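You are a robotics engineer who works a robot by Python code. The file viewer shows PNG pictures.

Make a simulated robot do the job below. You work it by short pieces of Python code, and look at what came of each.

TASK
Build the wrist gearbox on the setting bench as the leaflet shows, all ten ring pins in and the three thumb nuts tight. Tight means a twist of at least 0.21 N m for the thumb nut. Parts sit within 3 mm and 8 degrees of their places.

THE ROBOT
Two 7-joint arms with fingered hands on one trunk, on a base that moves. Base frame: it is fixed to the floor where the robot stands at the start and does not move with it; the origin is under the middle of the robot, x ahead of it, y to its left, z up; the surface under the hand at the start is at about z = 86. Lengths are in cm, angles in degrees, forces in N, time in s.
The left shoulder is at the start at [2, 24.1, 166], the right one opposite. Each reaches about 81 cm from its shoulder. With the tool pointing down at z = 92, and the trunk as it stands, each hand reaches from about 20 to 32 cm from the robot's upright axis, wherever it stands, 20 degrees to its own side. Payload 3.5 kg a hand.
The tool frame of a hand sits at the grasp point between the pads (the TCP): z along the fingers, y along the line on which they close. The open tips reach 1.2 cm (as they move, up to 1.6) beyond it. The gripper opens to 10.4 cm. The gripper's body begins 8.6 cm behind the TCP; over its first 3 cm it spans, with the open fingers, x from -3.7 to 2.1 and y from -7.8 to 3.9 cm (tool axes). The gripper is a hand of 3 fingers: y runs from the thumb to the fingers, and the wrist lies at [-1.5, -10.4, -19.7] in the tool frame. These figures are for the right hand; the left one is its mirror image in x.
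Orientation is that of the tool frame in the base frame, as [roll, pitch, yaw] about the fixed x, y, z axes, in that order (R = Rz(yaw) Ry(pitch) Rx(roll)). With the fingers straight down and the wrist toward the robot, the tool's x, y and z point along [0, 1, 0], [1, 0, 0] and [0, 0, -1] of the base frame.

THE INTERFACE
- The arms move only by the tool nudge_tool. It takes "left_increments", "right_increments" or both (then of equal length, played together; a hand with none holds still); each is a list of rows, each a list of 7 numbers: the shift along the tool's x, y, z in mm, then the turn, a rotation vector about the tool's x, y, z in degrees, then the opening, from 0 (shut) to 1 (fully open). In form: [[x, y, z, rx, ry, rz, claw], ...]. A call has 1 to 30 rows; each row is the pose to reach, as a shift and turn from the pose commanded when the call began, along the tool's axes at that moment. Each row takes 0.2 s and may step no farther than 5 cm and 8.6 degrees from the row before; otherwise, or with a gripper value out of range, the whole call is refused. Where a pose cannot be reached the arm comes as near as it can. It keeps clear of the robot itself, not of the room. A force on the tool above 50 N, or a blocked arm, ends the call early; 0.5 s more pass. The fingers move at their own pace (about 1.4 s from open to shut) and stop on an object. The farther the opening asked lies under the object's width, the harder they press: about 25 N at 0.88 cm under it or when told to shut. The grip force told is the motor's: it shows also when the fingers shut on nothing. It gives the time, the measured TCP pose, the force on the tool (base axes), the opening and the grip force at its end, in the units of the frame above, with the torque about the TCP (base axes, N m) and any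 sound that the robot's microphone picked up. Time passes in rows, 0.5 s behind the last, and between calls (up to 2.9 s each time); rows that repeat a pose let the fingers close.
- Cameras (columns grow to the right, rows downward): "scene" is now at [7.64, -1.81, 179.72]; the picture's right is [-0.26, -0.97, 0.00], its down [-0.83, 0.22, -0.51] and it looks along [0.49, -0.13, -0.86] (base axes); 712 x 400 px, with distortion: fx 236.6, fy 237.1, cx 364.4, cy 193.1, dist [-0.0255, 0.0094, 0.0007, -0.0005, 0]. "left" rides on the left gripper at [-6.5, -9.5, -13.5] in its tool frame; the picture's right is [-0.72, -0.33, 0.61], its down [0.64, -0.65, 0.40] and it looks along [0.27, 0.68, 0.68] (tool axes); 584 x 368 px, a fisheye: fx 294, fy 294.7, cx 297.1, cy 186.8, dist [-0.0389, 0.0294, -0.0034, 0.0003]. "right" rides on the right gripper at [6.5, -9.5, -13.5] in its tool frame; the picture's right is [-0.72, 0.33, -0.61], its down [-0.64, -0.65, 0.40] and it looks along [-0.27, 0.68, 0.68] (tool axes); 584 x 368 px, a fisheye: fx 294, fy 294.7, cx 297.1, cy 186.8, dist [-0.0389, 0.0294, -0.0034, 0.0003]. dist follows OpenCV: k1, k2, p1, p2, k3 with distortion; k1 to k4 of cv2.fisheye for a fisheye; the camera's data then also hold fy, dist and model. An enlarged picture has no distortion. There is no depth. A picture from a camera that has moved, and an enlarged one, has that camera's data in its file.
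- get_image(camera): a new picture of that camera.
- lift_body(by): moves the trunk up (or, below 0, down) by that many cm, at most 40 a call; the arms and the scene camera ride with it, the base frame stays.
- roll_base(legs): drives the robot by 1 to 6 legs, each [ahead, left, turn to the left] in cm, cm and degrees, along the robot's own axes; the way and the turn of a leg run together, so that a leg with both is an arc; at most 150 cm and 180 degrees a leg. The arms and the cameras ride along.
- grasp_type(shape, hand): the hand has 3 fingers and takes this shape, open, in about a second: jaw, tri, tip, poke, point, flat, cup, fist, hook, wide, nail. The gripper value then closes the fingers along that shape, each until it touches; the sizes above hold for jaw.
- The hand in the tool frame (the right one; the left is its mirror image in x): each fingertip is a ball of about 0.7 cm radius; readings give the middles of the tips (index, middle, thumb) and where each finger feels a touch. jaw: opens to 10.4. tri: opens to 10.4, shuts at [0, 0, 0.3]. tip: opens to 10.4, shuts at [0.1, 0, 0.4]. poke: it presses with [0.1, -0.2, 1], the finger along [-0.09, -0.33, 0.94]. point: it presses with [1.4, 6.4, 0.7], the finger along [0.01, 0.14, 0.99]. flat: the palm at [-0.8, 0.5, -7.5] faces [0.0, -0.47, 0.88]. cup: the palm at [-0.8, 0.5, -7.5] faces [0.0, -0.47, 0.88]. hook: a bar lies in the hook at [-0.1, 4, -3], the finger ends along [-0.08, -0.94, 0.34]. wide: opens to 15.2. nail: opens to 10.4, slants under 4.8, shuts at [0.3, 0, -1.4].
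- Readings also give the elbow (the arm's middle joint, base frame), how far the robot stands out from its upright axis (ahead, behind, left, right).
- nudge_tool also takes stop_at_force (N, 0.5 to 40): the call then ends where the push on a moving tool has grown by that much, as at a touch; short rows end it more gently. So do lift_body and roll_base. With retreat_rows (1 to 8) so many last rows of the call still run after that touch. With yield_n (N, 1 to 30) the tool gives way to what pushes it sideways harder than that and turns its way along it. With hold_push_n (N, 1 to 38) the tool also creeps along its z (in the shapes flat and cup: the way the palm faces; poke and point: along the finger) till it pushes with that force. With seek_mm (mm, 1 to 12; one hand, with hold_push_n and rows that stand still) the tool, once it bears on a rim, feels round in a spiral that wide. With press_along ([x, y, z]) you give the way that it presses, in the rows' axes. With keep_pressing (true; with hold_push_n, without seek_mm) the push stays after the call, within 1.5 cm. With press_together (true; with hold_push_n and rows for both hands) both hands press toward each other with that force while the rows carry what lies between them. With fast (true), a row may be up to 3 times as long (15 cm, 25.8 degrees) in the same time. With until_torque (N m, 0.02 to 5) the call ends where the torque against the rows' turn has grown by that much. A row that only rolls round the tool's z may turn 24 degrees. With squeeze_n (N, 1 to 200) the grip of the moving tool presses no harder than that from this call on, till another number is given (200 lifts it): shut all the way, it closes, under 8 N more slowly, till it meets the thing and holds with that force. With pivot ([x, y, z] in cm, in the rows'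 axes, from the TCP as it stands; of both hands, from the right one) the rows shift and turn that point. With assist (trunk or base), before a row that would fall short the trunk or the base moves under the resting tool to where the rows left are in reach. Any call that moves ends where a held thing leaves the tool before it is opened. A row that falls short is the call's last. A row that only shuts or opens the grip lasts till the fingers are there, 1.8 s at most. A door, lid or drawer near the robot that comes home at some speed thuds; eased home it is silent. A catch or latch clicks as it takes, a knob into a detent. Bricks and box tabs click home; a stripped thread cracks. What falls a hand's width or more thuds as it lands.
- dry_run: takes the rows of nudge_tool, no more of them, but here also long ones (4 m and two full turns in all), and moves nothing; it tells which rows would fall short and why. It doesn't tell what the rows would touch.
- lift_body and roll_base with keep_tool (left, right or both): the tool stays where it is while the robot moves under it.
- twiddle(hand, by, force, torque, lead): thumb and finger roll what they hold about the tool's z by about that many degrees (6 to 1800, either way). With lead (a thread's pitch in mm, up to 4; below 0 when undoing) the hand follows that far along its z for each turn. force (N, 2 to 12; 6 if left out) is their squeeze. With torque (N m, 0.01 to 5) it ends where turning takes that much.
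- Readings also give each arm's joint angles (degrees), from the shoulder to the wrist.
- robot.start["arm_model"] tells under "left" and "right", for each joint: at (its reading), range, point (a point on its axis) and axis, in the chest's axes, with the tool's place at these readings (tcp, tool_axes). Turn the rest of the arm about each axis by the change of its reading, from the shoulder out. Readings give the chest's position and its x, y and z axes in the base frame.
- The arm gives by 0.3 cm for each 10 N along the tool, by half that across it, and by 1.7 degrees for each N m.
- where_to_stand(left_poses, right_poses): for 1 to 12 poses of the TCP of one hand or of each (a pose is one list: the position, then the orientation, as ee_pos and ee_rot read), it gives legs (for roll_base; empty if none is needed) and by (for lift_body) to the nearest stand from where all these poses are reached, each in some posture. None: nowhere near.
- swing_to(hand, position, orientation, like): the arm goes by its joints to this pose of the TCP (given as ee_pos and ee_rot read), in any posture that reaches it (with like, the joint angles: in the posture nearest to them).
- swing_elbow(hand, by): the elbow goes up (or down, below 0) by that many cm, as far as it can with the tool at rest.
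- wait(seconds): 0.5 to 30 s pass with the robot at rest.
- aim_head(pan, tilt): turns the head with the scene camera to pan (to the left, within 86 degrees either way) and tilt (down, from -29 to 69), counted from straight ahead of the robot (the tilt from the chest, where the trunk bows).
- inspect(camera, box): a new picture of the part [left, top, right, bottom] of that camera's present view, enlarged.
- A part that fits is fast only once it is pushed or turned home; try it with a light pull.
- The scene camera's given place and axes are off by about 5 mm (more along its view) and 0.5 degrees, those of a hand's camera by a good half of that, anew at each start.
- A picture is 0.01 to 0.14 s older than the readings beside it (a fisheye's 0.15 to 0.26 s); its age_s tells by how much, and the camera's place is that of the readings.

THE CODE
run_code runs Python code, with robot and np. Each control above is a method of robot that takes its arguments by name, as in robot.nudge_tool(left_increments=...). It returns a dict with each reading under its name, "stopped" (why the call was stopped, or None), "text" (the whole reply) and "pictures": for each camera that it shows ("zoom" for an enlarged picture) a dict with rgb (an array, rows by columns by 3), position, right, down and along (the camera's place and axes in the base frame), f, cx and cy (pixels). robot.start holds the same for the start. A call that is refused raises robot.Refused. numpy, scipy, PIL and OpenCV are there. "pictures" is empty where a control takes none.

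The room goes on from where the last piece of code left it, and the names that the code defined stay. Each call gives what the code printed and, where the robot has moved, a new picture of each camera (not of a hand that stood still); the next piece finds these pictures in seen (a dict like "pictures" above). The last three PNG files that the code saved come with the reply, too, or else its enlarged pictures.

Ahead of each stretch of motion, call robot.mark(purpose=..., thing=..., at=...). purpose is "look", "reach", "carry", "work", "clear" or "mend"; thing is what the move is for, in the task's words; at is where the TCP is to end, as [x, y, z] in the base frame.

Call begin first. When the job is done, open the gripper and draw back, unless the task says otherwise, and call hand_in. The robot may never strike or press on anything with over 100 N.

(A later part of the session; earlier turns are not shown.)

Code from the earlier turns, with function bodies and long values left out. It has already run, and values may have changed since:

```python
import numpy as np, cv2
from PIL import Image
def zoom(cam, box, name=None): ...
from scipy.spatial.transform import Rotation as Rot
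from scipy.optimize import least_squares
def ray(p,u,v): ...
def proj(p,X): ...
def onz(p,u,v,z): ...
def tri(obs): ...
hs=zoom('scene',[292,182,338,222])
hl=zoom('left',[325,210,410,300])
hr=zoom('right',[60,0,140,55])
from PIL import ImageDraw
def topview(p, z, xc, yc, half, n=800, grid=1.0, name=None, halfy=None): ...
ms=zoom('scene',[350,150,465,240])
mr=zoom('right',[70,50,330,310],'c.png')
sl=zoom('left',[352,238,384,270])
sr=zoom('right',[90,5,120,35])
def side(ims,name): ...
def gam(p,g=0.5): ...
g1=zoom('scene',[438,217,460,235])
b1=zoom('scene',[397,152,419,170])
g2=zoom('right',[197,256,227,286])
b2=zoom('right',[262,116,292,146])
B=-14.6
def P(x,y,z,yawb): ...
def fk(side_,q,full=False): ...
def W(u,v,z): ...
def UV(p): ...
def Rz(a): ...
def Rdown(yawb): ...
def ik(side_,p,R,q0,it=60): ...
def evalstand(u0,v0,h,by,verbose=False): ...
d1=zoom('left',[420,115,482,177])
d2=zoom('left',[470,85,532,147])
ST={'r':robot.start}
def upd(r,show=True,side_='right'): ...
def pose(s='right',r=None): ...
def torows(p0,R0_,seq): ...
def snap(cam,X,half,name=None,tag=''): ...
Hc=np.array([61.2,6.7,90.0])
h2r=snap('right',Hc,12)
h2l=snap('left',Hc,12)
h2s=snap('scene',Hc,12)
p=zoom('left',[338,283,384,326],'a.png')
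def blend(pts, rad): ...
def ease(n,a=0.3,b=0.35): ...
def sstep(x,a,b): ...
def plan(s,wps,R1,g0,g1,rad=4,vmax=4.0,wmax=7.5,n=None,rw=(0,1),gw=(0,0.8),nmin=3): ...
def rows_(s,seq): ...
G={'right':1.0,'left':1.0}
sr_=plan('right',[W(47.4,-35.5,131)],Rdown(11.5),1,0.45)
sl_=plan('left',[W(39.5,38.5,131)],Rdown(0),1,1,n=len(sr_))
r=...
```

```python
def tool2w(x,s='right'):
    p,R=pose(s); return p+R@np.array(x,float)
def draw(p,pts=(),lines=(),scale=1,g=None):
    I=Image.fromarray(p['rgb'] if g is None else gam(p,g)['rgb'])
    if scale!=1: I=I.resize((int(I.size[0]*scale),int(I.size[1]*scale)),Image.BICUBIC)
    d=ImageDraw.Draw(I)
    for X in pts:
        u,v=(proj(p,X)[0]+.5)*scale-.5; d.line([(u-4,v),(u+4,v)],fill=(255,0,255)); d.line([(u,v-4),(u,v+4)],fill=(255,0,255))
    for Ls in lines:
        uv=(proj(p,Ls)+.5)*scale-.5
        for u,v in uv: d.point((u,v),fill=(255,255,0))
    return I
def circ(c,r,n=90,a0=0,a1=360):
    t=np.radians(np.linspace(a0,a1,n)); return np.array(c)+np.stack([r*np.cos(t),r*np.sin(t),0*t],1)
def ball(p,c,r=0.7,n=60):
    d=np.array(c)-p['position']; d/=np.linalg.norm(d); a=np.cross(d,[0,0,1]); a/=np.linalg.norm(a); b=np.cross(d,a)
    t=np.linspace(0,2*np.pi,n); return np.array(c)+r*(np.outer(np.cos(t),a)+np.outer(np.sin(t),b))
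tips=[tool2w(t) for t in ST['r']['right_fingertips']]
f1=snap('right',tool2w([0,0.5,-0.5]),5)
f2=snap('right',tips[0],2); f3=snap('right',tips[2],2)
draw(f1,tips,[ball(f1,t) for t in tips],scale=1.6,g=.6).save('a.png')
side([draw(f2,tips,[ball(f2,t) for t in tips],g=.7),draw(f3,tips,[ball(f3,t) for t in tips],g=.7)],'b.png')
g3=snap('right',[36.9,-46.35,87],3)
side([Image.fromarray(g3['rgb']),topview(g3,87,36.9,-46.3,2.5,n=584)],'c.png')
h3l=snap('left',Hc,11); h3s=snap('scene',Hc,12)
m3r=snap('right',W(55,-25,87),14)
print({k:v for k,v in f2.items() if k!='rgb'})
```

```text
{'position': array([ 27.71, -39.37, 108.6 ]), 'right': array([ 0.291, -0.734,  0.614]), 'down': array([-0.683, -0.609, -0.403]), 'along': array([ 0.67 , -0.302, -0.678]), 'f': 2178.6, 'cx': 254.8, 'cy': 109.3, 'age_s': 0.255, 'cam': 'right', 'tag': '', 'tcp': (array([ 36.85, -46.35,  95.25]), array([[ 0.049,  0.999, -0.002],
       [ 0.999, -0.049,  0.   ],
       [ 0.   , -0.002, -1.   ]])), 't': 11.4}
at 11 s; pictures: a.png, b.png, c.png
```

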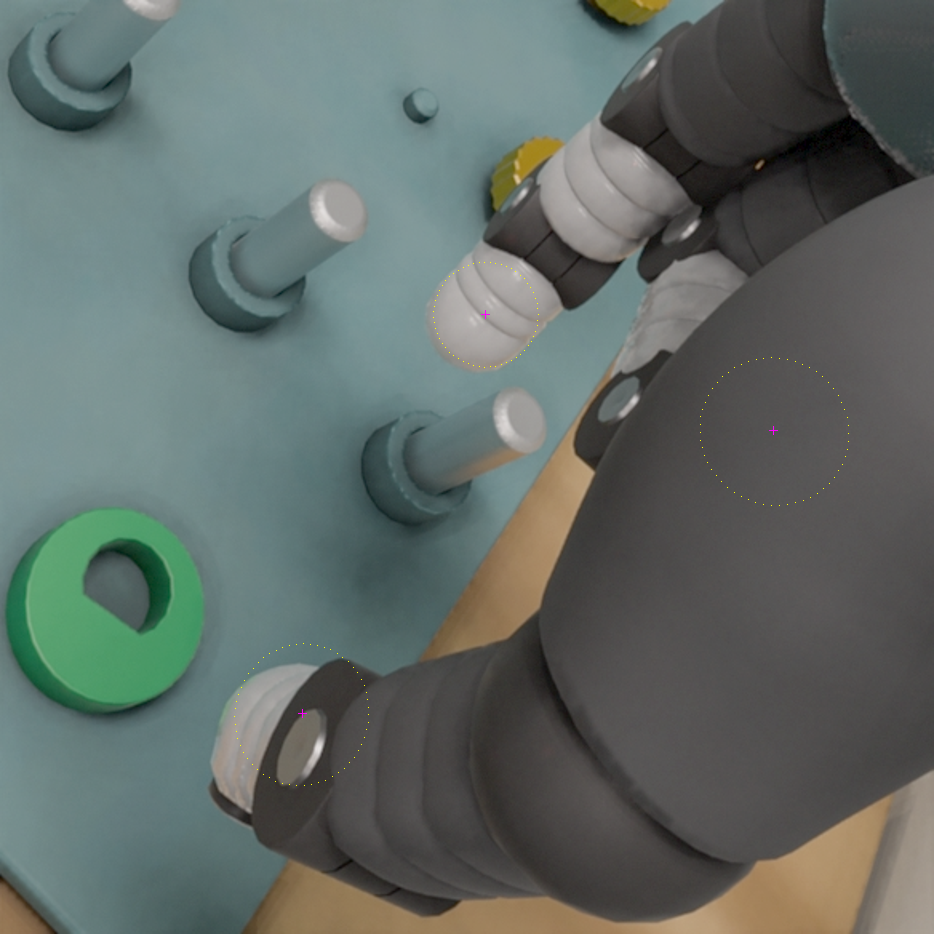

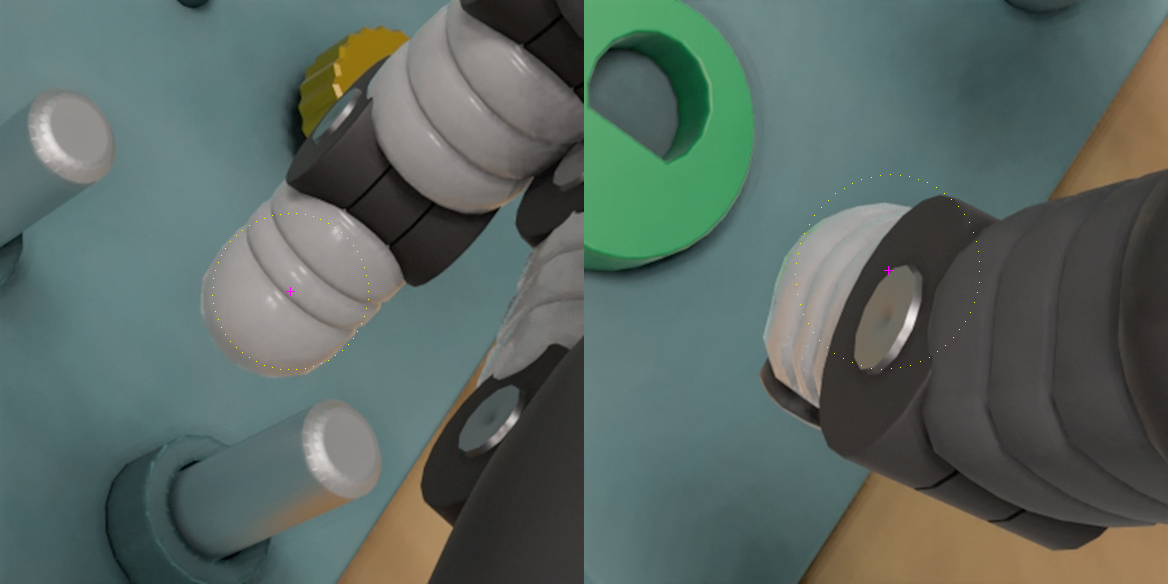

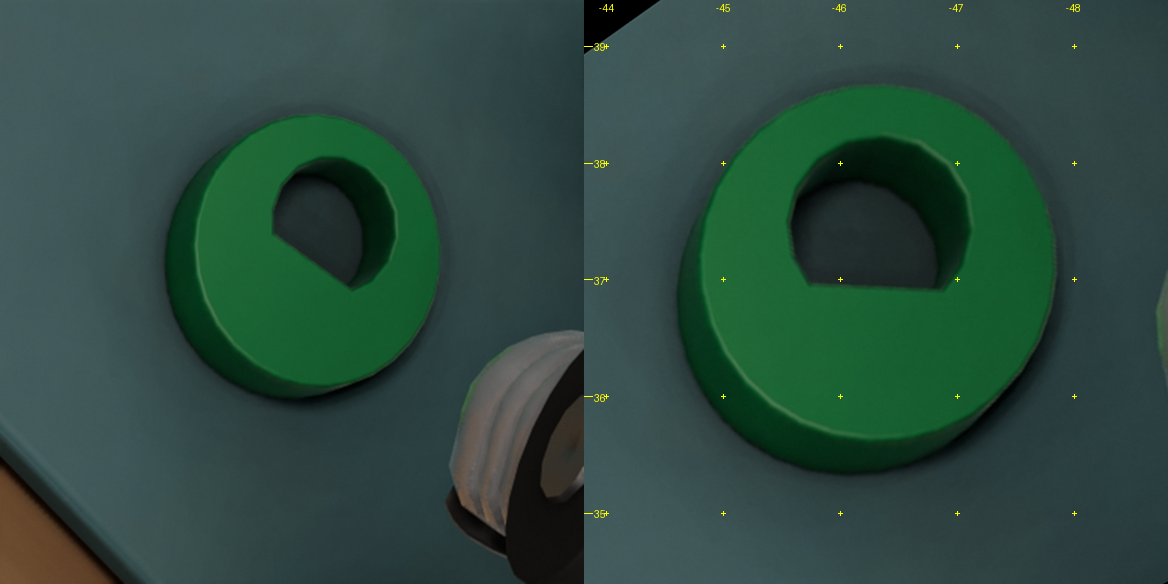

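```python
from scipy.ndimage import map_coordinates, gaussian_filter1d
def samp(p,X):
    uv=proj(p,X.reshape(-1,3)); H_,W_=p['rgb'].shape[:2]
    if '_f' not in p: p['_f']=cv2.GaussianBlur((p['rgb']/255.)**0.7*255,(0,0),0.8)
    out=np.stack([map_coordinates(p['_f'][...,k],[uv[:,1],uv[:,0]],order=1,mode='nearest') for k in range(3)],-1)
    ok=(uv[:,0]>1)&(uv[:,0]<W_-2)&(uv[:,1]>1)&(uv[:,1]<H_-2)
    return out.reshape(X.shape[:-1]+(3,)),ok.reshape(X.shape[:-1])
def edges(p,Pts,Nrm,dl,m=41,feat=None,sign=0):
    s=np.linspace(-dl,dl,m); X=Pts[:,None,:]+s[None,:,None]*Nrm[:,None,:]
    c,ok=samp(p,X)
    if feat is not None: c=feat(c)[...,None]
    g=np.gradient(c,axis=1); g=np.linalg.norm(g,axis=-1) if sign==0 else sign*g.sum(-1)
    g=gaussian_filter1d(g,1.0,axis=1); k=np.clip(g[:,1:-1].argmax(1)+1,1,m-2); i=np.arange(len(k))
    a,b,c_=g[i,k-1],g[i,k],g[i,k+1]; den=a-2*b+c_; off=np.where(np.abs(den)>1e-9,0.5*(a-c_)/np.where(np.abs(den)>1e-9,den,1),0).clip(-1,1)
    d=s[k]+off*(s[1]-s[0]); good=ok.all(1)&(k>1)&(k<m-2)
    return Pts+d[:,None]*Nrm,b/(s[1]-s[0]),good
def fitcirc(p,c,r,dl=0.15,fixr=False,arc=(0,360),n=72,feat=None,sign=0,it=3,fs=0.012):
    c=np.array(c,float).copy()
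    for k in range(it):
        t=np.radians(np.linspace(arc[0],arc[1],n,endpoint=False)); N=np.stack([np.cos(t),np.sin(t),0*t],1)
        E,w,good=edges(p,c+r*N,N,dl if k==0 else max(dl/(1+k),0.05),feat=feat,sign=sign)
        if good.sum()<6: return None
        E=E[good]
        f=lambda x: np.hypot(E[:,0]-x[0],E[:,1]-x[1])-(r if fixr else x[2])
        x0=[c[0],c[1]]+([] if fixr else [r])
        s=least_squares(f,x0,loss='soft_l1',f_scale=fs*2); s=least_squares(f,s.x,loss='cauchy',f_scale=fs)
        c[:2]=s.x[:2]; r=r if fixr else s.x[2]
    res=f(s.x); inl=np.abs(res)<2.5*fs
    return dict(c=c,r=r,inl=inl.sum()/n,rms=np.sqrt(np.mean(res[inl]**2)) if inl.any() else 9,E=E)
def dotscore(p,c,r=0.33):
    a,_=samp(p,circ(c,r*0.5,8)); b,_=samp(p,circ(c,r*1.5,12)); return (b[:,0]-b[:,2]).mean()-(a[:,0]-a[:,2]).mean()
def hdots(c,R=7.0,yaw=B): return [np.array(c)+R*np.array([np.cos(np.radians(yaw+45*k)),np.sin(np.radians(yaw+45*k)),0]) for k in range(8)]
orange=lambda c: c[...,0]-c[...,2]
def finddots(p,c,span=1.2,R=7.0,yaw=B):
    best=None; D=np.array(hdots([0,0,0],R,yaw)); t=np.linspace(0,2*np.pi,8,endpoint=False); ring=np.stack([np.cos(t),np.sin(t),0*t],1)
    g=np.arange(-span,span+.01,0.1); O=np.array([[a,b,0] for a in g for b in g])+c
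    A,_=samp(p,O[:,None,None,:]+D[None,:,None,:]+0.15*ring[None,None]); Bq,_=samp(p,O[:,None,None,:]+D[None,:,None,:]+0.5*ring[None,None])
    sc=(orange(Bq).min(2)-orange(A).mean(2)).clip(0).sum(1); o=O[sc.argmax()]
    out={}
    for k,d in enumerate(D):
        f=fitcirc(p,o+d,0.33,dl=0.2,n=36,feat=orange,sign=1,fs=0.015)
        if f and f['inl']>0.8 and 0.27<f['r']<0.4: out[k]=f
    return out
OBS=[]  # (pic, name, u, v)
for nm,p in [('hs',hs),('hl',hl),('hr',hr),('h2r',h2r),('h2l',h2l),('h2s',h2s),('h3l',h3l),('h3s',h3s)]:
    o=finddots(p,np.array([61.2,6.7,90.2])); 
    print(nm,len(o),np.round([f['r'] for f in o.values()],2), np.mean([f['c']-hdots([0,0,0])[k] for k,f in o.items()],0))
    for k,f in o.items(): OBS.append((p,'d%d'%k,*proj(p,f['c'])[0]))
side([draw(h3l,[onz(p,u,v,90.2) for p,n_,u,v in OBS if p is h3l]),draw(h3s,[onz(p,u,v,90.2) for p,n_,u,v in OBS if p is h3s])],'a.png')
Image.fromarray(m3r['rgb']).save('b.png')
```

```text
hs 7 [0.31 0.31 0.31 0.31 0.31 0.31 0.31] [60.588  6.56  90.2  ]
hl 8 [0.31 0.31 0.31 0.31 0.32 0.32 0.32 0.31] [61.656  6.664 90.2  ]
hr 5 [0.31 0.31 0.3  0.3  0.29] [60.902  6.78  90.2  ]
h2r 7 [0.27 0.28 0.31 0.3  0.3  0.29 0.29] [60.718  6.606 90.2  ]
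h2l 7 [0.27 0.28 0.29 0.29 0.3  0.3  0.29] [61.484  6.469 90.2  ]
h2s 8 [0.28 0.27 0.29 0.28 0.29 0.29 0.29 0.28] [60.38   6.314 90.2  ]
h3l 5 [0.29 0.3  0.32 0.31 0.31] [61.694  6.504 90.2  ]
h3s 7 [0.27 0.28 0.28 0.28 0.29 0.28 0.27] [60.702  6.357 90.2  ]
at 11 s; pictures: a.png, b.png
```

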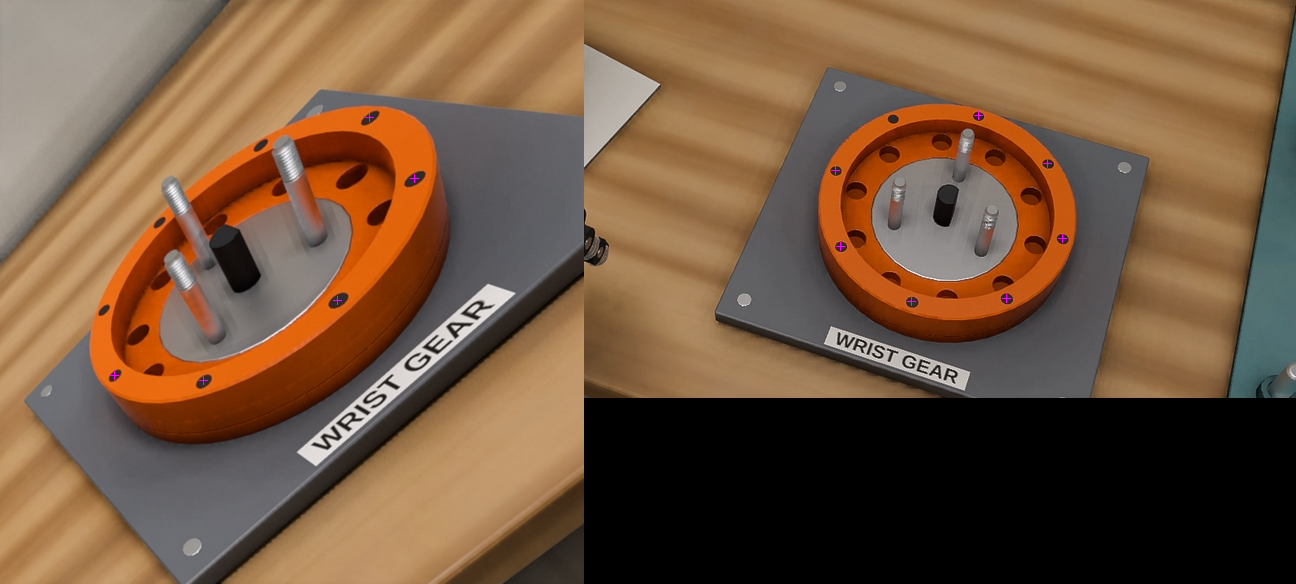

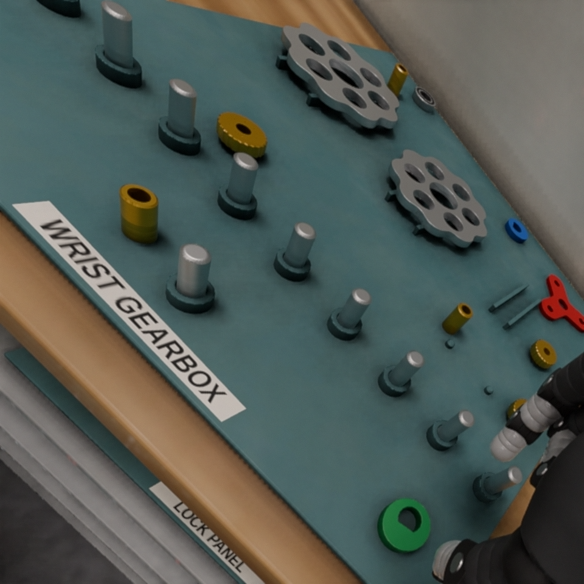

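```python
for p,c in [(ms,'scene'),(mr,'right'),(g1,'scene'),(b1,'scene'),(g2,'right'),(b2,'right'),(d1,'left'),(d2,'left')]:
    p['cam']=c; p['t']=0
# rough pin tops from two right views
pm=[(189,111),(225,152),(259,193),(292,234),(325,273),(357,312),(388,349),(419,387),(449,423),(268,303)]
p3=[None,(117,8),(181,85),(245,160),(304,230),(361,295),(415,358),(465,416),(513,473),(196,254)]
PT={}
for i,(a,b) in enumerate(zip(pm,p3)):
    if b: X,res=tri([(mr,*a),(m3r,*b)]); print(i,UV(X),res); PT['p%d'%i]=X
PT['p0']=2*PT['p1']-PT['p2']
```

```text
1 [53.381 -4.131 90.498] [0.04 0.04]
2 [53.275 -9.03  90.601] [0.02 0.02]
3 [ 53.202 -13.96   90.661] [0. 0.]
4 [ 53.244 -18.74   90.64 ] [0.06 0.06]
5 [ 53.011 -23.635  91.006] [0.07 0.07]
6 [ 53.251 -28.311  90.742] [0.07 0.07]
7 [ 53.269 -33.077  90.733] [0.19 0.19]
8 [ 53.941 -38.076  89.858] [0.17 0.17]
9 [ 47.013 -18.852  90.695] [0.02 0.02]
at 11 s; pictures: none, as the robot has not moved
```

```python
for i in range(9): PT['p%d'%i]=W(53.3,0.8-4.85*i,90.6)
PT['p9']=W(47.0,-18.85,90.6)
ims=[]
PV={}
for k in ['p1','p3','p5','p7','p8','p9']:
    p=snap('right',PT[k]-[0,0,1.5],3.5); PV[k]=p; ims.append(topview(p,90.6,*PT[k][:2],1.5,n=250,grid=0.5))
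side(ims,'a.png')
ims=[]; PS={}
for k in ['p0','p1','p3','p5','p7']:
    p=snap('scene',PT[k]-[0,0,1.5],3.5); PS[k]=p; ims.append(topview(p,90.6,*PT[k][:2],1.5,n=250,grid=0.5))
side(ims,'b.png')
side([Image.fromarray(PV['p9']['rgb']),Image.fromarray(PV['p7']['rgb'])],'c.png')
```

```text
at 11 s; pictures: a.png, b.png, c.png
```

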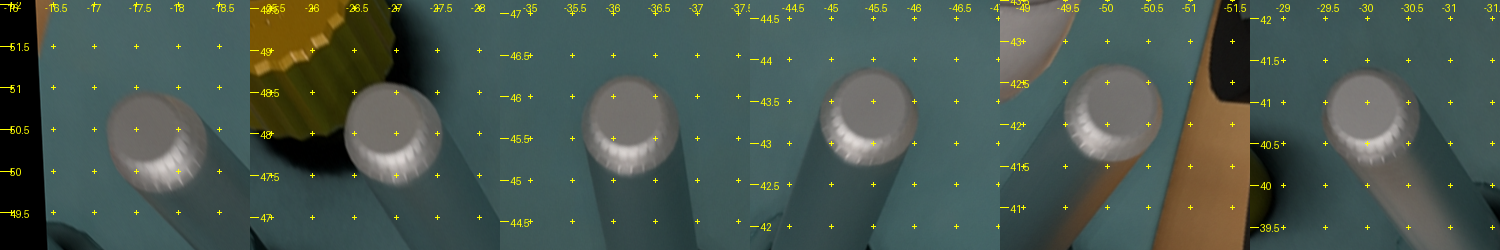

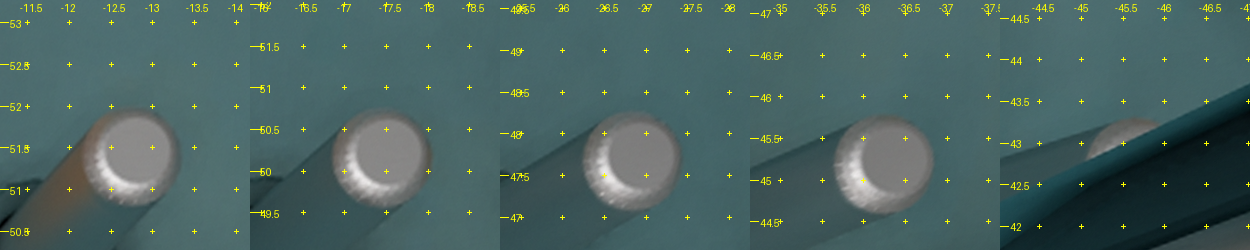

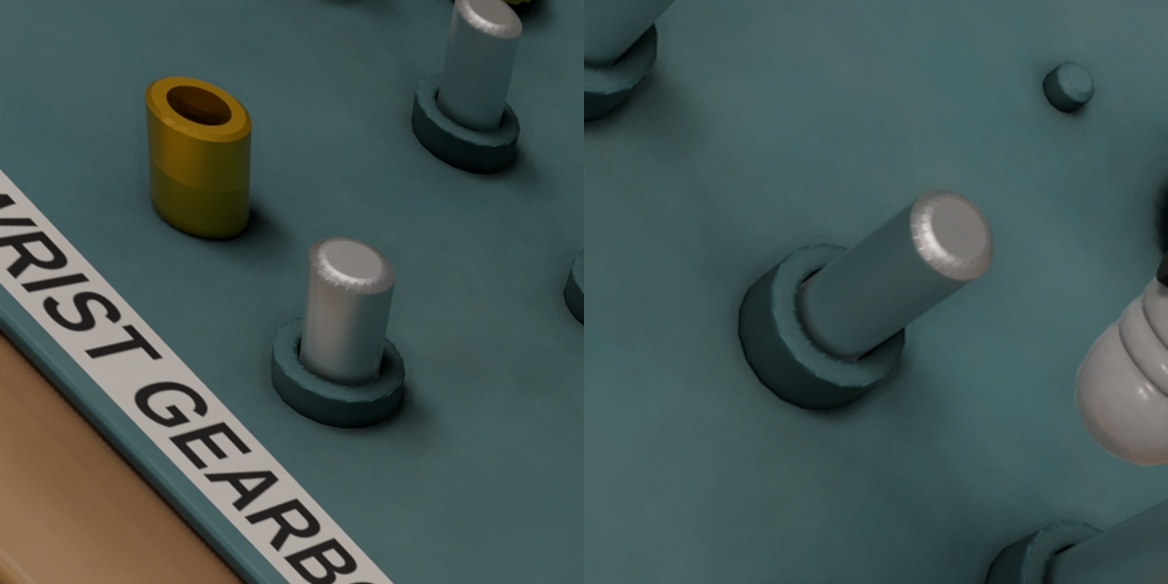

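```python
red=lambda c:c[...,0]
def search(p,c,r,feat,sign,span=0.8,step=0.05,d=0.07,arc=(0,360)):
    t=np.radians(np.linspace(*arc,24,endpoint=False)); ring=np.stack([np.cos(t),np.sin(t),0*t],1)
    g=np.arange(-span,span+.001,step); O=np.array([[a,b,0] for a in g for b in g])+c
    A,ok=samp(p,O[:,None]+(r-d)*ring); Bq,_=samp(p,O[:,None]+(r+d)*ring)
    df=np.linalg.norm(Bq-A,axis=-1) if sign==0 else sign*(feat(Bq)-feat(A))
    sc=np.sqrt(df.clip(0)*ok).mean(1); return O[sc.argmax()]
def find(p,c,r,feat=None,sign=0,span=0.8,dl=0.12,arc=(0,360),fixr=False,fs=0.012):
    o=search(p,np.array(c,float),r,feat,sign,span,step=max(0.04,span/20),arc=arc); return fitcirc(p,o,r,dl=dl,feat=feat,sign=sign,arc=arc,fixr=fixr,fs=fs)
def addobs(p,name,c,r,feat,sign,span=0.8,minl=0.55,tol=0.08,lab='',fs=0.015):
    f=find(p,c,r,feat,sign,span,fs=fs)
    if f and f['inl']>minl and abs(f['r']-r)<tol:
        OBS.append((p,name,*proj(p,f['c'])[0])); print(lab,name,UV(f['c']),'r %.3f inl %.2f'%(f['r'],f['inl'])); return f
    print(lab,name,'--',f and (round(f['r'],3),f['inl']))
green=lambda c:c[...,1]-0.5*c[...,2]
blue=lambda c:c[...,2]-0.5*c[...,1]
for k in PT:
    c=PT[k]-[0,0,0.15]
    if k in PV: addobs(PV[k],k,c,0.57,red,-1,lab='R3')
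    if k in PS and k!='p7': addobs(PS[k],k,c,0.57,red,-1,lab='S3')
    addobs(mr,k,c,0.57,red,-1,lab='R0',fs=0.025); addobs(ms,k,c,0.57,red,-1,span=1.2,lab='S0',fs=0.025)
for p,l in [(g1,'S0'),(g2,'R0'),(g3,'R3')]: addobs(p,'green',[36.8,-46.3,87],1.5,green,-1,lab=l)
b3=snap('right',[73.8,-42,87],3); b3s=snap('scene',[73.8,-42,87],3)
for p,l in [(b1,'S0'),(b2,'R0'),(b3,'R3'),(b3s,'S3')]: addobs(p,'blue',[74,-41.9,87],1.5,blue,-1,span=1.2,lab=l)
D1=np.array([69.3,-21.5,87.5]); D2=np.array([65.9,-34.6,87.5])
d1r=snap('right',D1,6.5); d2r=snap('right',D2,6.5); d1s=snap('scene',D1,6.5); d2s=snap('scene',D2,6.5)
for p,l in [(d1,'L0'),(d1r,'R3'),(d1s,'S3'),(ms,'S0'),(mr,'R0')]: addobs(p,'D1',D1,1.56,red,1,span=1.2,lab=l,fs=0.025)
for p,l in [(d2,'L0'),(d2r,'R3'),(d2s,'S3'),(ms,'S0'),(mr,'R0')]: addobs(p,'D2',D2,1.56,red,1,span=1.2,lab=l,fs=0.025)
```

```text
R3 p1 [53.327 -4.263 90.45 ] r 0.596 inl 0.83
S3 p1 [53.028 -4.225 90.45 ] r 0.538 inl 0.76
R0 p1 [53.308 -4.044 90.45 ] r 0.517 inl 0.67
S0 p1 [52.87  -4.077 90.45 ] r 0.498 inl 0.86
R0 p2 [53.374 -8.919 90.45 ] r 0.507 inl 0.72
S0 p2 [52.908 -8.954 90.45 ] r 0.511 inl 0.78
R3 p3 [ 53.393 -13.84   90.45 ] r 0.601 inl 1.00
S3 p3 [ 52.992 -14.03   90.45 ] r 0.591 inl 0.93
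R0 p3 [ 53.394 -13.746  90.45 ] r 0.515 inl 0.68
S0 p3 [ 52.816 -13.771  90.45 ] r 0.490 inl 0.61
R0 p4 [ 53.382 -18.608  90.45 ] r 0.498 inl 0.68
S0 p4 -- (np.float64(0.483), np.float64(0.5972222222222222))
R3 p5 [ 53.449 -23.449  90.45 ] r 0.592 inl 0.97
S3 p5 [ 52.958 -23.788  90.45 ] r 0.595 inl 0.93
R0 p5 [ 53.472 -23.473  90.45 ] r 0.491 inl 0.61
S0 p5 [ 52.799 -23.46   90.45 ] r 0.498 inl 0.72
R0 p6 [ 53.467 -28.311  90.45 ] r 0.497 inl 0.65
S0 p6 [ 52.763 -28.331  90.45 ] r 0.497 inl 0.76
R3 p7 [ 53.51  -33.072  90.45 ] r 0.588 inl 0.94
R0 p7 [ 53.5   -33.175  90.45 ] r 0.515 inl 0.68
S0 p7 [ 52.728 -33.194  90.45 ] r 0.503 inl 0.71
R3 p8 [ 53.547 -37.883  90.45 ] r 0.594 inl 0.97
R0 p8 [ 53.564 -38.066  90.45 ] r 0.525 inl 0.72
S0 p8 -- (np.float64(0.49), np.float64(0.5416666666666666))
R3 p9 [ 47.182 -18.716  90.45 ] r 0.549 inl 0.74
R0 p9 -- (np.float64(0.476), np.float64(0.8055555555555556))
S0 p9 -- (np.float64(0.47), np.float64(0.7361111111111112))
S3 p0 [53.049  0.649 90.45 ] r 0.528 inl 0.82
R0 p0 -- (np.float64(0.484), np.float64(0.5277777777777778))
S0 p0 [52.905  0.793 90.45 ] r 0.497 inl 0.82
S0 green [ 46.716 -35.713  87.   ] r 1.490 inl 1.00
R0 green [ 47.543 -35.588  87.   ] r 1.506 inl 0.99
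R3 green [ 47.621 -35.457  87.   ] r 1.523 inl 0.99
S0 blue [ 81.523 -22.326  87.   ] r 1.491 inl 0.99
R0 blue [ 82.653 -21.783  87.   ] r 1.512 inl 1.00
R3 blue [ 83.073 -21.522  87.   ] r 1.541 inl 0.93
S3 blue [ 81.931 -22.878  87.   ] r 1.502 inl 1.00
L0 D1 [72.857 -3.143 87.5  ] r 1.563 inl 0.99
R3 D1 [73.178 -2.085 87.5  ] r 1.577 inl 0.69
S3 D1 [72.043 -4.268 87.5  ] r 1.578 inl 0.99
S0 D1 [71.665 -3.672 87.5  ] r 1.542 inl 0.65
R0 D1 -- (np.float64(1.516), np.float64(0.5))
L0 D2 [ 72.896 -16.674  87.5  ] r 1.567 inl 0.97
R3 D2 [ 73.301 -15.961  87.5  ] r 1.615 inl 0.83
S3 D2 [ 71.999 -17.888  87.5  ] r 1.578 inl 1.00
S0 D2 [ 71.614 -17.155  87.5  ] r 1.535 inl 0.76
R0 D2 -- (np.float64(1.511), np.float64(0.4305555555555556))
at 11 s; pictures: 113_zoom.png, 115_zoom.png, 117_zoom.png
```

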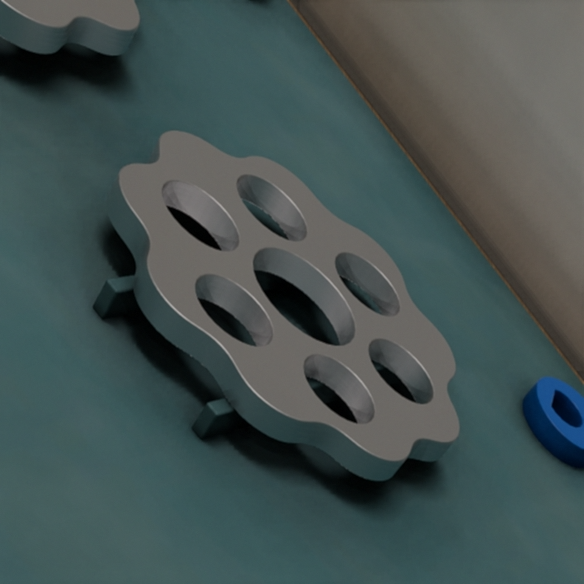

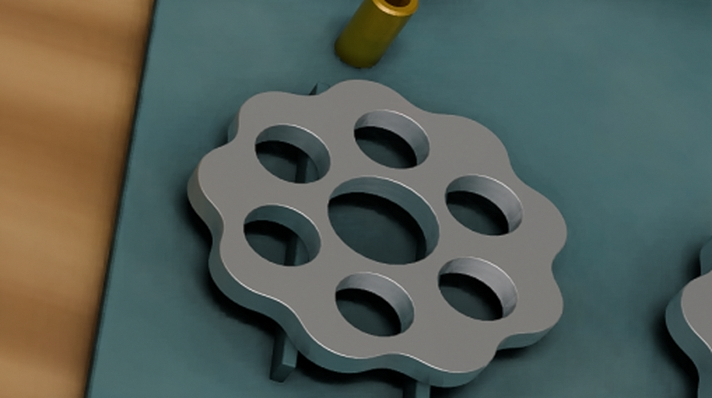

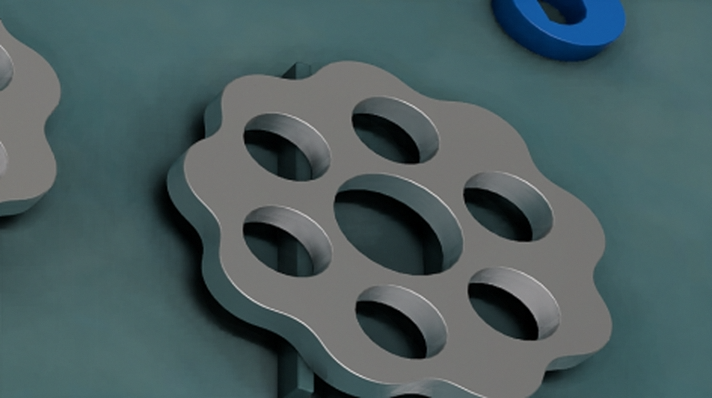

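```python
def camR(p):
    M=np.array([p['right'],p['down'],p['along']],float).T; U,_,Vt=np.linalg.svd(M); return U@Vt
MOUNT={c:np.zeros(6) for c in ['scene','left','right']}
def corr(p,m=None,noise=None):
    m=MOUNT[p['cam']] if m is None else m
    R=camR(p); pos=p['position']+R@m[:3]; R=R@Rot.from_rotvec(np.radians(m[3:])).as_matrix()
    if noise is not None: pos=pos+noise[:3]; R=Rot.from_rotvec(np.radians(noise[3:])).as_matrix()@R
    q=dict(p); q['position']=pos; q['right'],q['down'],q['along']=R.T; q['raw']=p; return q
ZG={'green':'cam','blue':'cam','D1':'disc','D2':'disc'}; ZG.update({'p%d'%i:'pin' for i in range(10)})
HAND=[]   # (pic, tool point, u, v, sigma)
ZP={}     # priors on z groups
def BA(verbose=True):
    views=sorted({(p['cam'],p['t']) for p,*_ in OBS}); names=sorted({n for _,n,_,_ in OBS if not(n[0]=='d' and n[1:].isdigit())})
    zg=sorted({ZG.get(n,n) for n in names}); cams=['scene','left','right']
    X0={n:tri([(corr(p),u,v) for p,m,u,v in OBS if m==n])[0] if len({(p['cam'],p['t']) for p,m,u,v in OBS if m==n})>1 else None for n in names}
    for n in names:
        if X0[n] is None:
            p,_,u,v=[o for o in OBS if o[1]==n][0]; X0[n]=onz(corr(p),u,v,90.4)
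    x0=np.r_[np.concatenate([MOUNT[c] for c in cams]),np.zeros(6*len(views)),[61.2,6.6,90.2,B,7.0],np.concatenate([X0[n][:2] for n in names]),[np.mean([X0[n][2] for n in names if ZG.get(n,n)==g]) for g in zg]]
    nv=18+6*len(views)
    base={}; 
    for p,*_ in OBS: base.setdefault((p['cam'],p['t']),p)
    rays=np.array([camR(p).T@ray(p,u,v) for p,n,u,v in OBS]); vi=np.array([views.index((p['cam'],p['t'])) for p,*_ in OBS])
    sig=np.array([0.06 if n[0]=='p' else 0.02 for p,n,u,v in OBS])
    Rb=np.array([camR(base[v]) for v in views]); Pb=np.array([base[v]['position'] for v in views]); ci=np.array([cams.index(v[0]) for v in views])
    def unpack(x):
        h=x[nv:nv+5]; X={'d%d'%k:d for k,d in enumerate(hdots(h[:3],h[4],h[3]))}
        for i,n in enumerate(names): X[n]=np.r_[x[nv+5+2*i:nv+7+2*i],x[nv+5+2*len(names)+zg.index(ZG.get(n,n))]]
        return h,X
    def f(x):
        h,X=unpack(x); M=x[:18].reshape(3,6)[ci]; Nn=x[18:nv].reshape(-1,6)
        pos=Pb+np.einsum('vij,vj->vi',Rb,M[:,:3])+Nn[:,:3]
        R=Rot.from_rotvec(np.radians(Nn[:,3:])).as_matrix()@Rb@Rot.from_rotvec(np.radians(M[:,3:])).as_matrix()
        Xs=np.array([X[n] for _,n,_,_ in OBS]); loc=np.einsum('oji,oj->oi',R[vi],Xs-pos[vi])
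        e=np.cross(loc,rays)/sig[:,None]; e=e/np.sqrt(1+(e**2).sum(1,keepdims=True)/9)**0.5
        pri=[x[:6]/0.5,x[6:18]/0.27,x[18:nv]/0.07]
        for p,tp,u,v,s in HAND:
            q=corr(p,x[6*cams.index(p['cam']):6*cams.index(p['cam'])+6]); Xw=p['tcp'][0]+p['tcp'][1]@tp
            pri.append(np.cross(Xw-q['position'],ray(q,u,v))/s)
        for g,(z,s) in ZP.items(): pri.append([(x[nv+5+2*len(names)+zg.index(g)]-z)/s])
        return np.concatenate([e.ravel()]+pri)
    s=least_squares(f,x0); x=s.x; h,X=unpack(x); sd=np.sqrt(np.diag(np.linalg.pinv(s.jac.T@s.jac)))
    for i,c in enumerate(cams): MOUNT[c]=x[6*i:6*i+6]
    NO={v:x[18+6*i:24+6*i] for i,v in enumerate(views)}
    if verbose:
        print('rms',np.sqrt(np.mean(s.fun[:3*len(OBS)]**2)*1.5))
        for i,c in enumerate(cams): print(c,MOUNT[c],sd[6*i:6*i+6])
        print('housing',UV(h[:3]),h[3:],sd[nv:nv+5])
        if verbose>1:
            for v in views: print(v,NO[v])
            for n in names: print(n,UV(X[n]))
    return h,X,NO
HAND.append((f2,np.array([-0.03,2.96,0.4]),283,297,0.1))
HH,XX,NO=BA(2)
```

```text
rms 0.3293494634609536
scene [ 0.384 -0.187  0.696  0.321 -0.207 -0.293] [0.129 0.148 0.163 0.088 0.084 0.099]
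left [ 0.25  -0.038 -0.508 -0.011 -0.124  0.121] [0.125 0.121 0.149 0.101 0.1   0.092]
right [ 0.106 -0.011  0.508  0.003  0.061  0.248] [0.09  0.091 0.167 0.106 0.089 0.091]
housing [57.67  21.543 90.385] [-14.514   6.957] [0.121 0.099 0.166 0.103 0.011]
('left', 0) [-0.043 -0.095 -0.017 -0.057  0.036 -0.021]
('left', 2.1) [ 0.025  0.083 -0.004  0.067 -0.017  0.02 ]
('left', 11.4) [-0.035  0.012  0.035  0.011 -0.002  0.   ]
('right', 0) [ 0.023  0.005 -0.03   0.061  0.008  0.003]
('right', 2.1) [ 0.1    0.019 -0.083 -0.064 -0.025 -0.04 ]
('right', 11.4) [-0.088 -0.011  0.11   0.011 -0.02   0.022]
('scene', 0) [ 0.023  0.017  0.02   0.02  -0.011  0.   ]
('scene', 2.1) [ 0.    -0.003 -0.001 -0.003  0.006 -0.017]
('scene', 11.4) [-0.005 -0.028 -0.028 -0.019 -0.009  0.023]
D1 [72.017 -3.548 88.41 ]
D2 [ 72.03  -16.864  88.41 ]
blue [ 82.248 -22.008  87.513]
green [ 47.652 -35.455  87.513]
p0 [53.964  0.791 90.195]
p1 [53.955 -4.066 90.195]
p2 [53.982 -8.942 90.195]
p3 [ 53.968 -13.792  90.195]
p4 [ 53.915 -18.624  90.195]
p5 [ 53.991 -23.505  90.195]
p6 [ 53.961 -28.338  90.195]
p7 [ 53.967 -33.211  90.195]
p8 [ 53.991 -38.072  90.195]
p9 [ 47.677 -18.746  90.195]
at 11 s; pictures: none, as the robot has not moved
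```

```python
def C(p): return corr(p,noise=NO.get((p['cam'],p['t'])))
def pol(r,a,z,c=None):
    c=HH[:3] if c is None else c; a=np.radians(HH[3]+a); return np.array([c[0]+r*np.cos(a),c[1]+r*np.sin(a),z])
def rel(X):
    d=Rz(-HH[3])@(X-np.r_[HH[:2],0]); return np.array([d[0],d[1],d[2],np.hypot(d[0],d[1]),np.degrees(np.arctan2(d[1],d[0]))])
def multi(ps,c,r,feat=None,sign=0,span=0.4,arc=(0,360),minl=0.5,fs=0.015,lab=''):
    c=np.array(c,float)
    for it in range(2):
        o=[];rs=[]
        for p in ps:
            f=find(p,c,r,feat,sign,span if it==0 else 0.12,arc=arc,fs=fs)
            if f and f['inl']>minl: o.append((p,*proj(p,f['c'])[0])); rs.append(f['r'])
        if len(o)<2: print(lab,'few',len(o)); return None
        c,res=tri(o); 
    print(lab,rel(c),'r',np.round(rs,3),'res',res); return c
sl['cam']='left'; sl['t']=0; sr['cam']='right'; sr['t']=0
s3l=snap('left',pol(0,0,91.5),4.5); s3s=snap('scene',pol(0,0,91.5),5)
V=[C(p) for p in (hl,h2l,h2r,h3s,h3l,hr)]
multi(V,pol(0,0,88.8),4.4,orange,1,lab='plate')
for a in (0,120,240): multi(V+[C(s3l),C(s3s)],pol(3.1,a,93.4),0.3,lab='stud',fs=0.02)
multi(V+[C(s3l),C(s3s),C(sl)],pol(0,0,91.65),0.69,arc=(B-30,B+210),lab='shaft',fs=0.015)
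for a in (18,54,-18,-54,90,-90): multi(V,pol(5.62,a,88.8),0.64,red,1,lab='hole',span=0.25,minl=0.6)
multi(V,pol(0,0,90.38),6.3,lab='wall',span=0.1,minl=0.3)
for p in (g2,g3): f=find(C(p),XX['green'],1.5,green,-1,0.2); print(f['r'],UV(f['c']))
side([draw(C(s3l),lines=[circ(pol(0,0,91.65),.69)]+[circ(pol(3.1,a,93.4),.3,30) for a in (0,120,240)],g=.6),draw(C(s3s),lines=[circ(pol(0,0,91.65),.69)]+[circ(pol(3.1,a,93.4),.3,30) for a in (0,120,240)],g=.6)],'a.png')
```

```text
plate [ -0.001   0.004  88.955   0.005 106.793] r [4.404 4.408 4.43  4.402 4.415 4.406] res [0.   0.01 0.   0.01 0.01 0.01]
stud [ 3.254  0.058 93.2    3.254  1.027] r [0.306 0.305 0.308 0.304 0.282 0.272 0.262 0.303] res [0.07 0.12 0.15 0.08 0.07 0.08 0.08 0.08]
stud [ -1.553   2.685  93.489   3.102 120.042] r [0.301 0.283 0.306 0.292 0.325 0.301 0.305 0.294] res [0.02 0.03 0.03 0.02 0.01 0.01 0.02 0.02]
stud [  -1.545   -2.688   93.48     3.1   -119.886] r [0.292 0.289 0.306 0.287 0.319 0.316 0.303 0.293] res [0.02 0.02 0.02 0.01 0.02 0.01 0.01 0.02]
shaft [  0.004  -0.014  91.447   0.014 -73.952] r [0.683 0.657 0.68  0.683 0.715 0.701 0.707 0.688 0.685] res [0.01 0.02 0.01 0.01 0.02 0.02 0.02 0.01 0.01]
hole [ 5.335  1.74  88.92   5.612 18.06 ] r [0.63  0.636 0.607 0.627 0.587] res [0.02 0.01 0.01 0.01 0.03]
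hole [ 3.289  4.527 88.957  5.596 54.006] r [0.627 0.642 0.611 0.628 0.605 0.636] res [0.   0.01 0.01 0.   0.02 0.01]
hole [  5.317  -1.738  88.949   5.594 -18.104] r [0.627 0.637 0.614 0.629 0.585 0.604] res [0.01 0.02 0.01 0.02 0.05 0.  ]
hole [  3.273  -4.535  88.969   5.593 -54.182] r [0.633 0.637 0.605 0.63  0.667] res [0.   0.02 0.   0.02 0.03]
hole [ 0.019  5.62  88.907  5.62  89.802] r [0.633 0.655 0.6   0.632 0.652] res [0.01 0.02 0.01 0.01 0.01]
hole [  0.008  -5.6    88.927   5.6   -89.921] r [0.625 0.638 0.648 0.645 0.604] res [0.03 0.02 0.04 0.01 0.02]
wall [  0.001  -0.001  90.374   0.001 -32.126] r [6.283 6.285 6.298 6.287 6.287 6.281] res [0.   0.01 0.   0.   0.01 0.  ]
1.4787069562112753 [ 47.654 -35.465  87.513]
1.4758075371415342 [ 47.647 -35.445  87.513]
at 11 s; pictures: a.png
```

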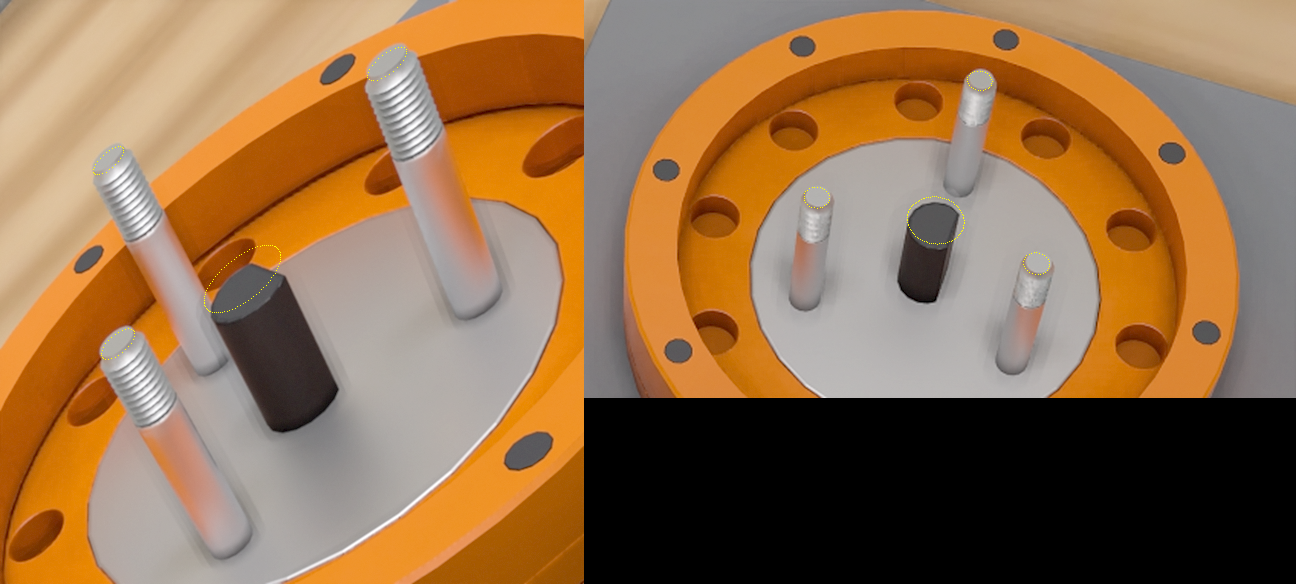

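```python
def fitline(p,c,ang,dist,half,dl=0.12,feat=None,sign=0):
    for it in range(3):
        n=np.array([np.cos(np.radians(ang)),np.sin(np.radians(ang)),0]); t=np.array([-n[1],n[0],0]); s=np.linspace(-half,half,30)
        E,w,good=edges(p,c+dist*n+s[:,None]*t,np.tile(n,(30,1)),dl if it==0 else 0.06,feat=feat,sign=sign)
        d=(E-c)@n; r=least_squares(lambda x:(d-x[0]-x[1]*s)[good],[dist,0],loss='cauchy',f_scale=0.01).x
        dist=r[0]; ang-=np.degrees(np.arctan(r[1]))
    return ang,dist
for p in (sl,s3s,h2l,h2r): print('shaft',np.array(fitline(C(p),pol(0,0,91.45),B-90,0.49,0.35))-[B,0])
def camfit(p,c,ang,kind,span=0.3,arc=(0,360)):
    ft=green if kind=='green' else blue; e=0.3 if kind=='green' else -0.3
    f=find(p,c,1.48,ft,-1,span,arc=arc); n=np.array([np.cos(np.radians(ang)),np.sin(np.radians(ang)),0])
    h=find(p,f['c']-e*n,0.745,ft,1,0.15,arc=(ang+55,ang+305))
    a,d=fitline(p,h['c'],ang,0.54,0.4,feat=ft,sign=1)
    v=(f['c']-h['c'])*np.sign(e)
    print(kind,'c',UV(f['c']),'r %.3f inl %.2f'%(f['r'],f['inl']),'hole',UV(h['c']),'r %.3f inl %.2f'%(h['r'],h['inl']),'flat(b) %.1f d %.3f'%(a-B,d),'ecc %.3f at %.1f'%(np.hypot(*v[:2]),np.degrees(np.arctan2(v[1],v[0]))-B))
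    return f['c'],h['c'],a
for p in (g2,g3): camfit(C(p),XX['green'],177,'green')
for p in (b2,b3s,b3): camfit(C(p),XX['blue'],100.6,'blue')
print(UV(corr(g3)['position']))
camfit(corr(g3),XX['green'],177,'green')
```

```text
shaft [-88.959   0.426]
shaft [-83.633   0.513]
shaft [-89.774   0.449]
shaft [-88.535   0.454]
green c [ 47.654 -35.465  87.513] r 1.479 inl 0.99 hole [ 47.955 -35.404  87.513] r 0.740 inl 1.00 flat(b) 191.8 d 0.503 ecc 0.306 at 191.5
green c [ 47.647 -35.445  87.513] r 1.476 inl 0.99 hole [ 47.943 -35.383  87.513] r 0.742 inl 1.00 flat(b) 191.6 d 0.499 ecc 0.302 at 191.8
blue c [ 82.258 -22.009  87.513] r 1.491 inl 0.97 hole [ 82.133 -21.745  87.513] r 0.724 inl 0.97 flat(b) 115.8 d 0.492 ecc 0.292 at 115.3
blue c [ 82.25  -22.     87.513] r 1.482 inl 1.00 hole [ 82.122 -21.726  87.513] r 0.742 inl 0.99 flat(b) 115.8 d 0.493 ecc 0.303 at 114.9
blue c [ 82.244 -21.993  87.513] r 1.493 inl 0.88 hole [ 82.114 -21.749  87.513] r 0.710 inl 0.89 flat(b) 115.9 d 0.518 ecc 0.277 at 118.0
[ 37.163 -31.236 108.325]
green c [ 47.666 -35.4    87.513] r 1.468 inl 0.99 hole [ 47.96  -35.339  87.513] r 0.738 inl 1.00 flat(b) 191.6 d 0.496 ecc 0.301 at 191.8
at 11 s; pictures: none, as the robot has not moved
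```

```python
def go(wps,R1=None,g1=None,s='right',left=None,show=True,kw={},hold=0,**k):
    R1=pose(s)[1] if R1 is None else R1; g1=G[s] if g1 is None else g1
    seq=plan(s,wps,R1,G[s],g1,**k); seq=seq+[seq[-1]]*hold
    args={s+'_increments':rows_(s,seq)}
    if left is not None:
        args['left_increments']=rows_('left',plan('left',[left[0]],left[1],G['left'],G['left'],n=len(seq)))
    r=robot.nudge_tool(**args,**kw); G[s]=g1
    return upd(r,show,s)
nz=NO[('right',11.4)][:3]
tgt=XX['green']-nz; tgt[2]=88.75
R1=Rdown(11.7); tgt=tgt-R1@np.array([0.03,-0.07,0])
robot.mark(purpose='reach',thing='green cam',at=[tgt[0],tgt[1],87.9])
r=go([tgt+[0,0,3],tgt],R1,0.385,vmax=2.0)
g4=snap('right',XX['green'],4); camfit(corr(g4),XX['green'],177,'green')
tips=[tool2w(t) for t in ST['r']['right_fingertips']]
draw(corr(g4),tips,[ball(corr(g4),t) for t in tips],scale=1.5,g=.7).save('a.png')
```

```text
t 12.7 stop None | uvz [ 47.873 -35.416  88.7  ] rot [-180.0, 0.0, 86.7] yawb 11.30 F [0.1, 0.1, -0.2] T [-0.01, 0.03, -0.02] w 3.96 gf 0.1 tips [[0.03, 2.66, 0.36], [-0.88, -0.39, -4.73], [-0.03, -2.77, 0.32]] q [-49.5, 8.9, 72.2, 100.2, 79.1, -60.1, -48.3] elb [ 15. -23. 111.]
  >> right joints allow a turn about the tool's z of: [290.0, -160.0]
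green c [ 47.811 -35.185  87.513] r 1.534 inl 0.56 hole [ 47.981 -35.024  87.513] r 0.731 inl 0.62 flat(b) 188.9 d 0.548 ecc 0.234 at -136.5
at 13 s; pictures: scene, right, a.png
```

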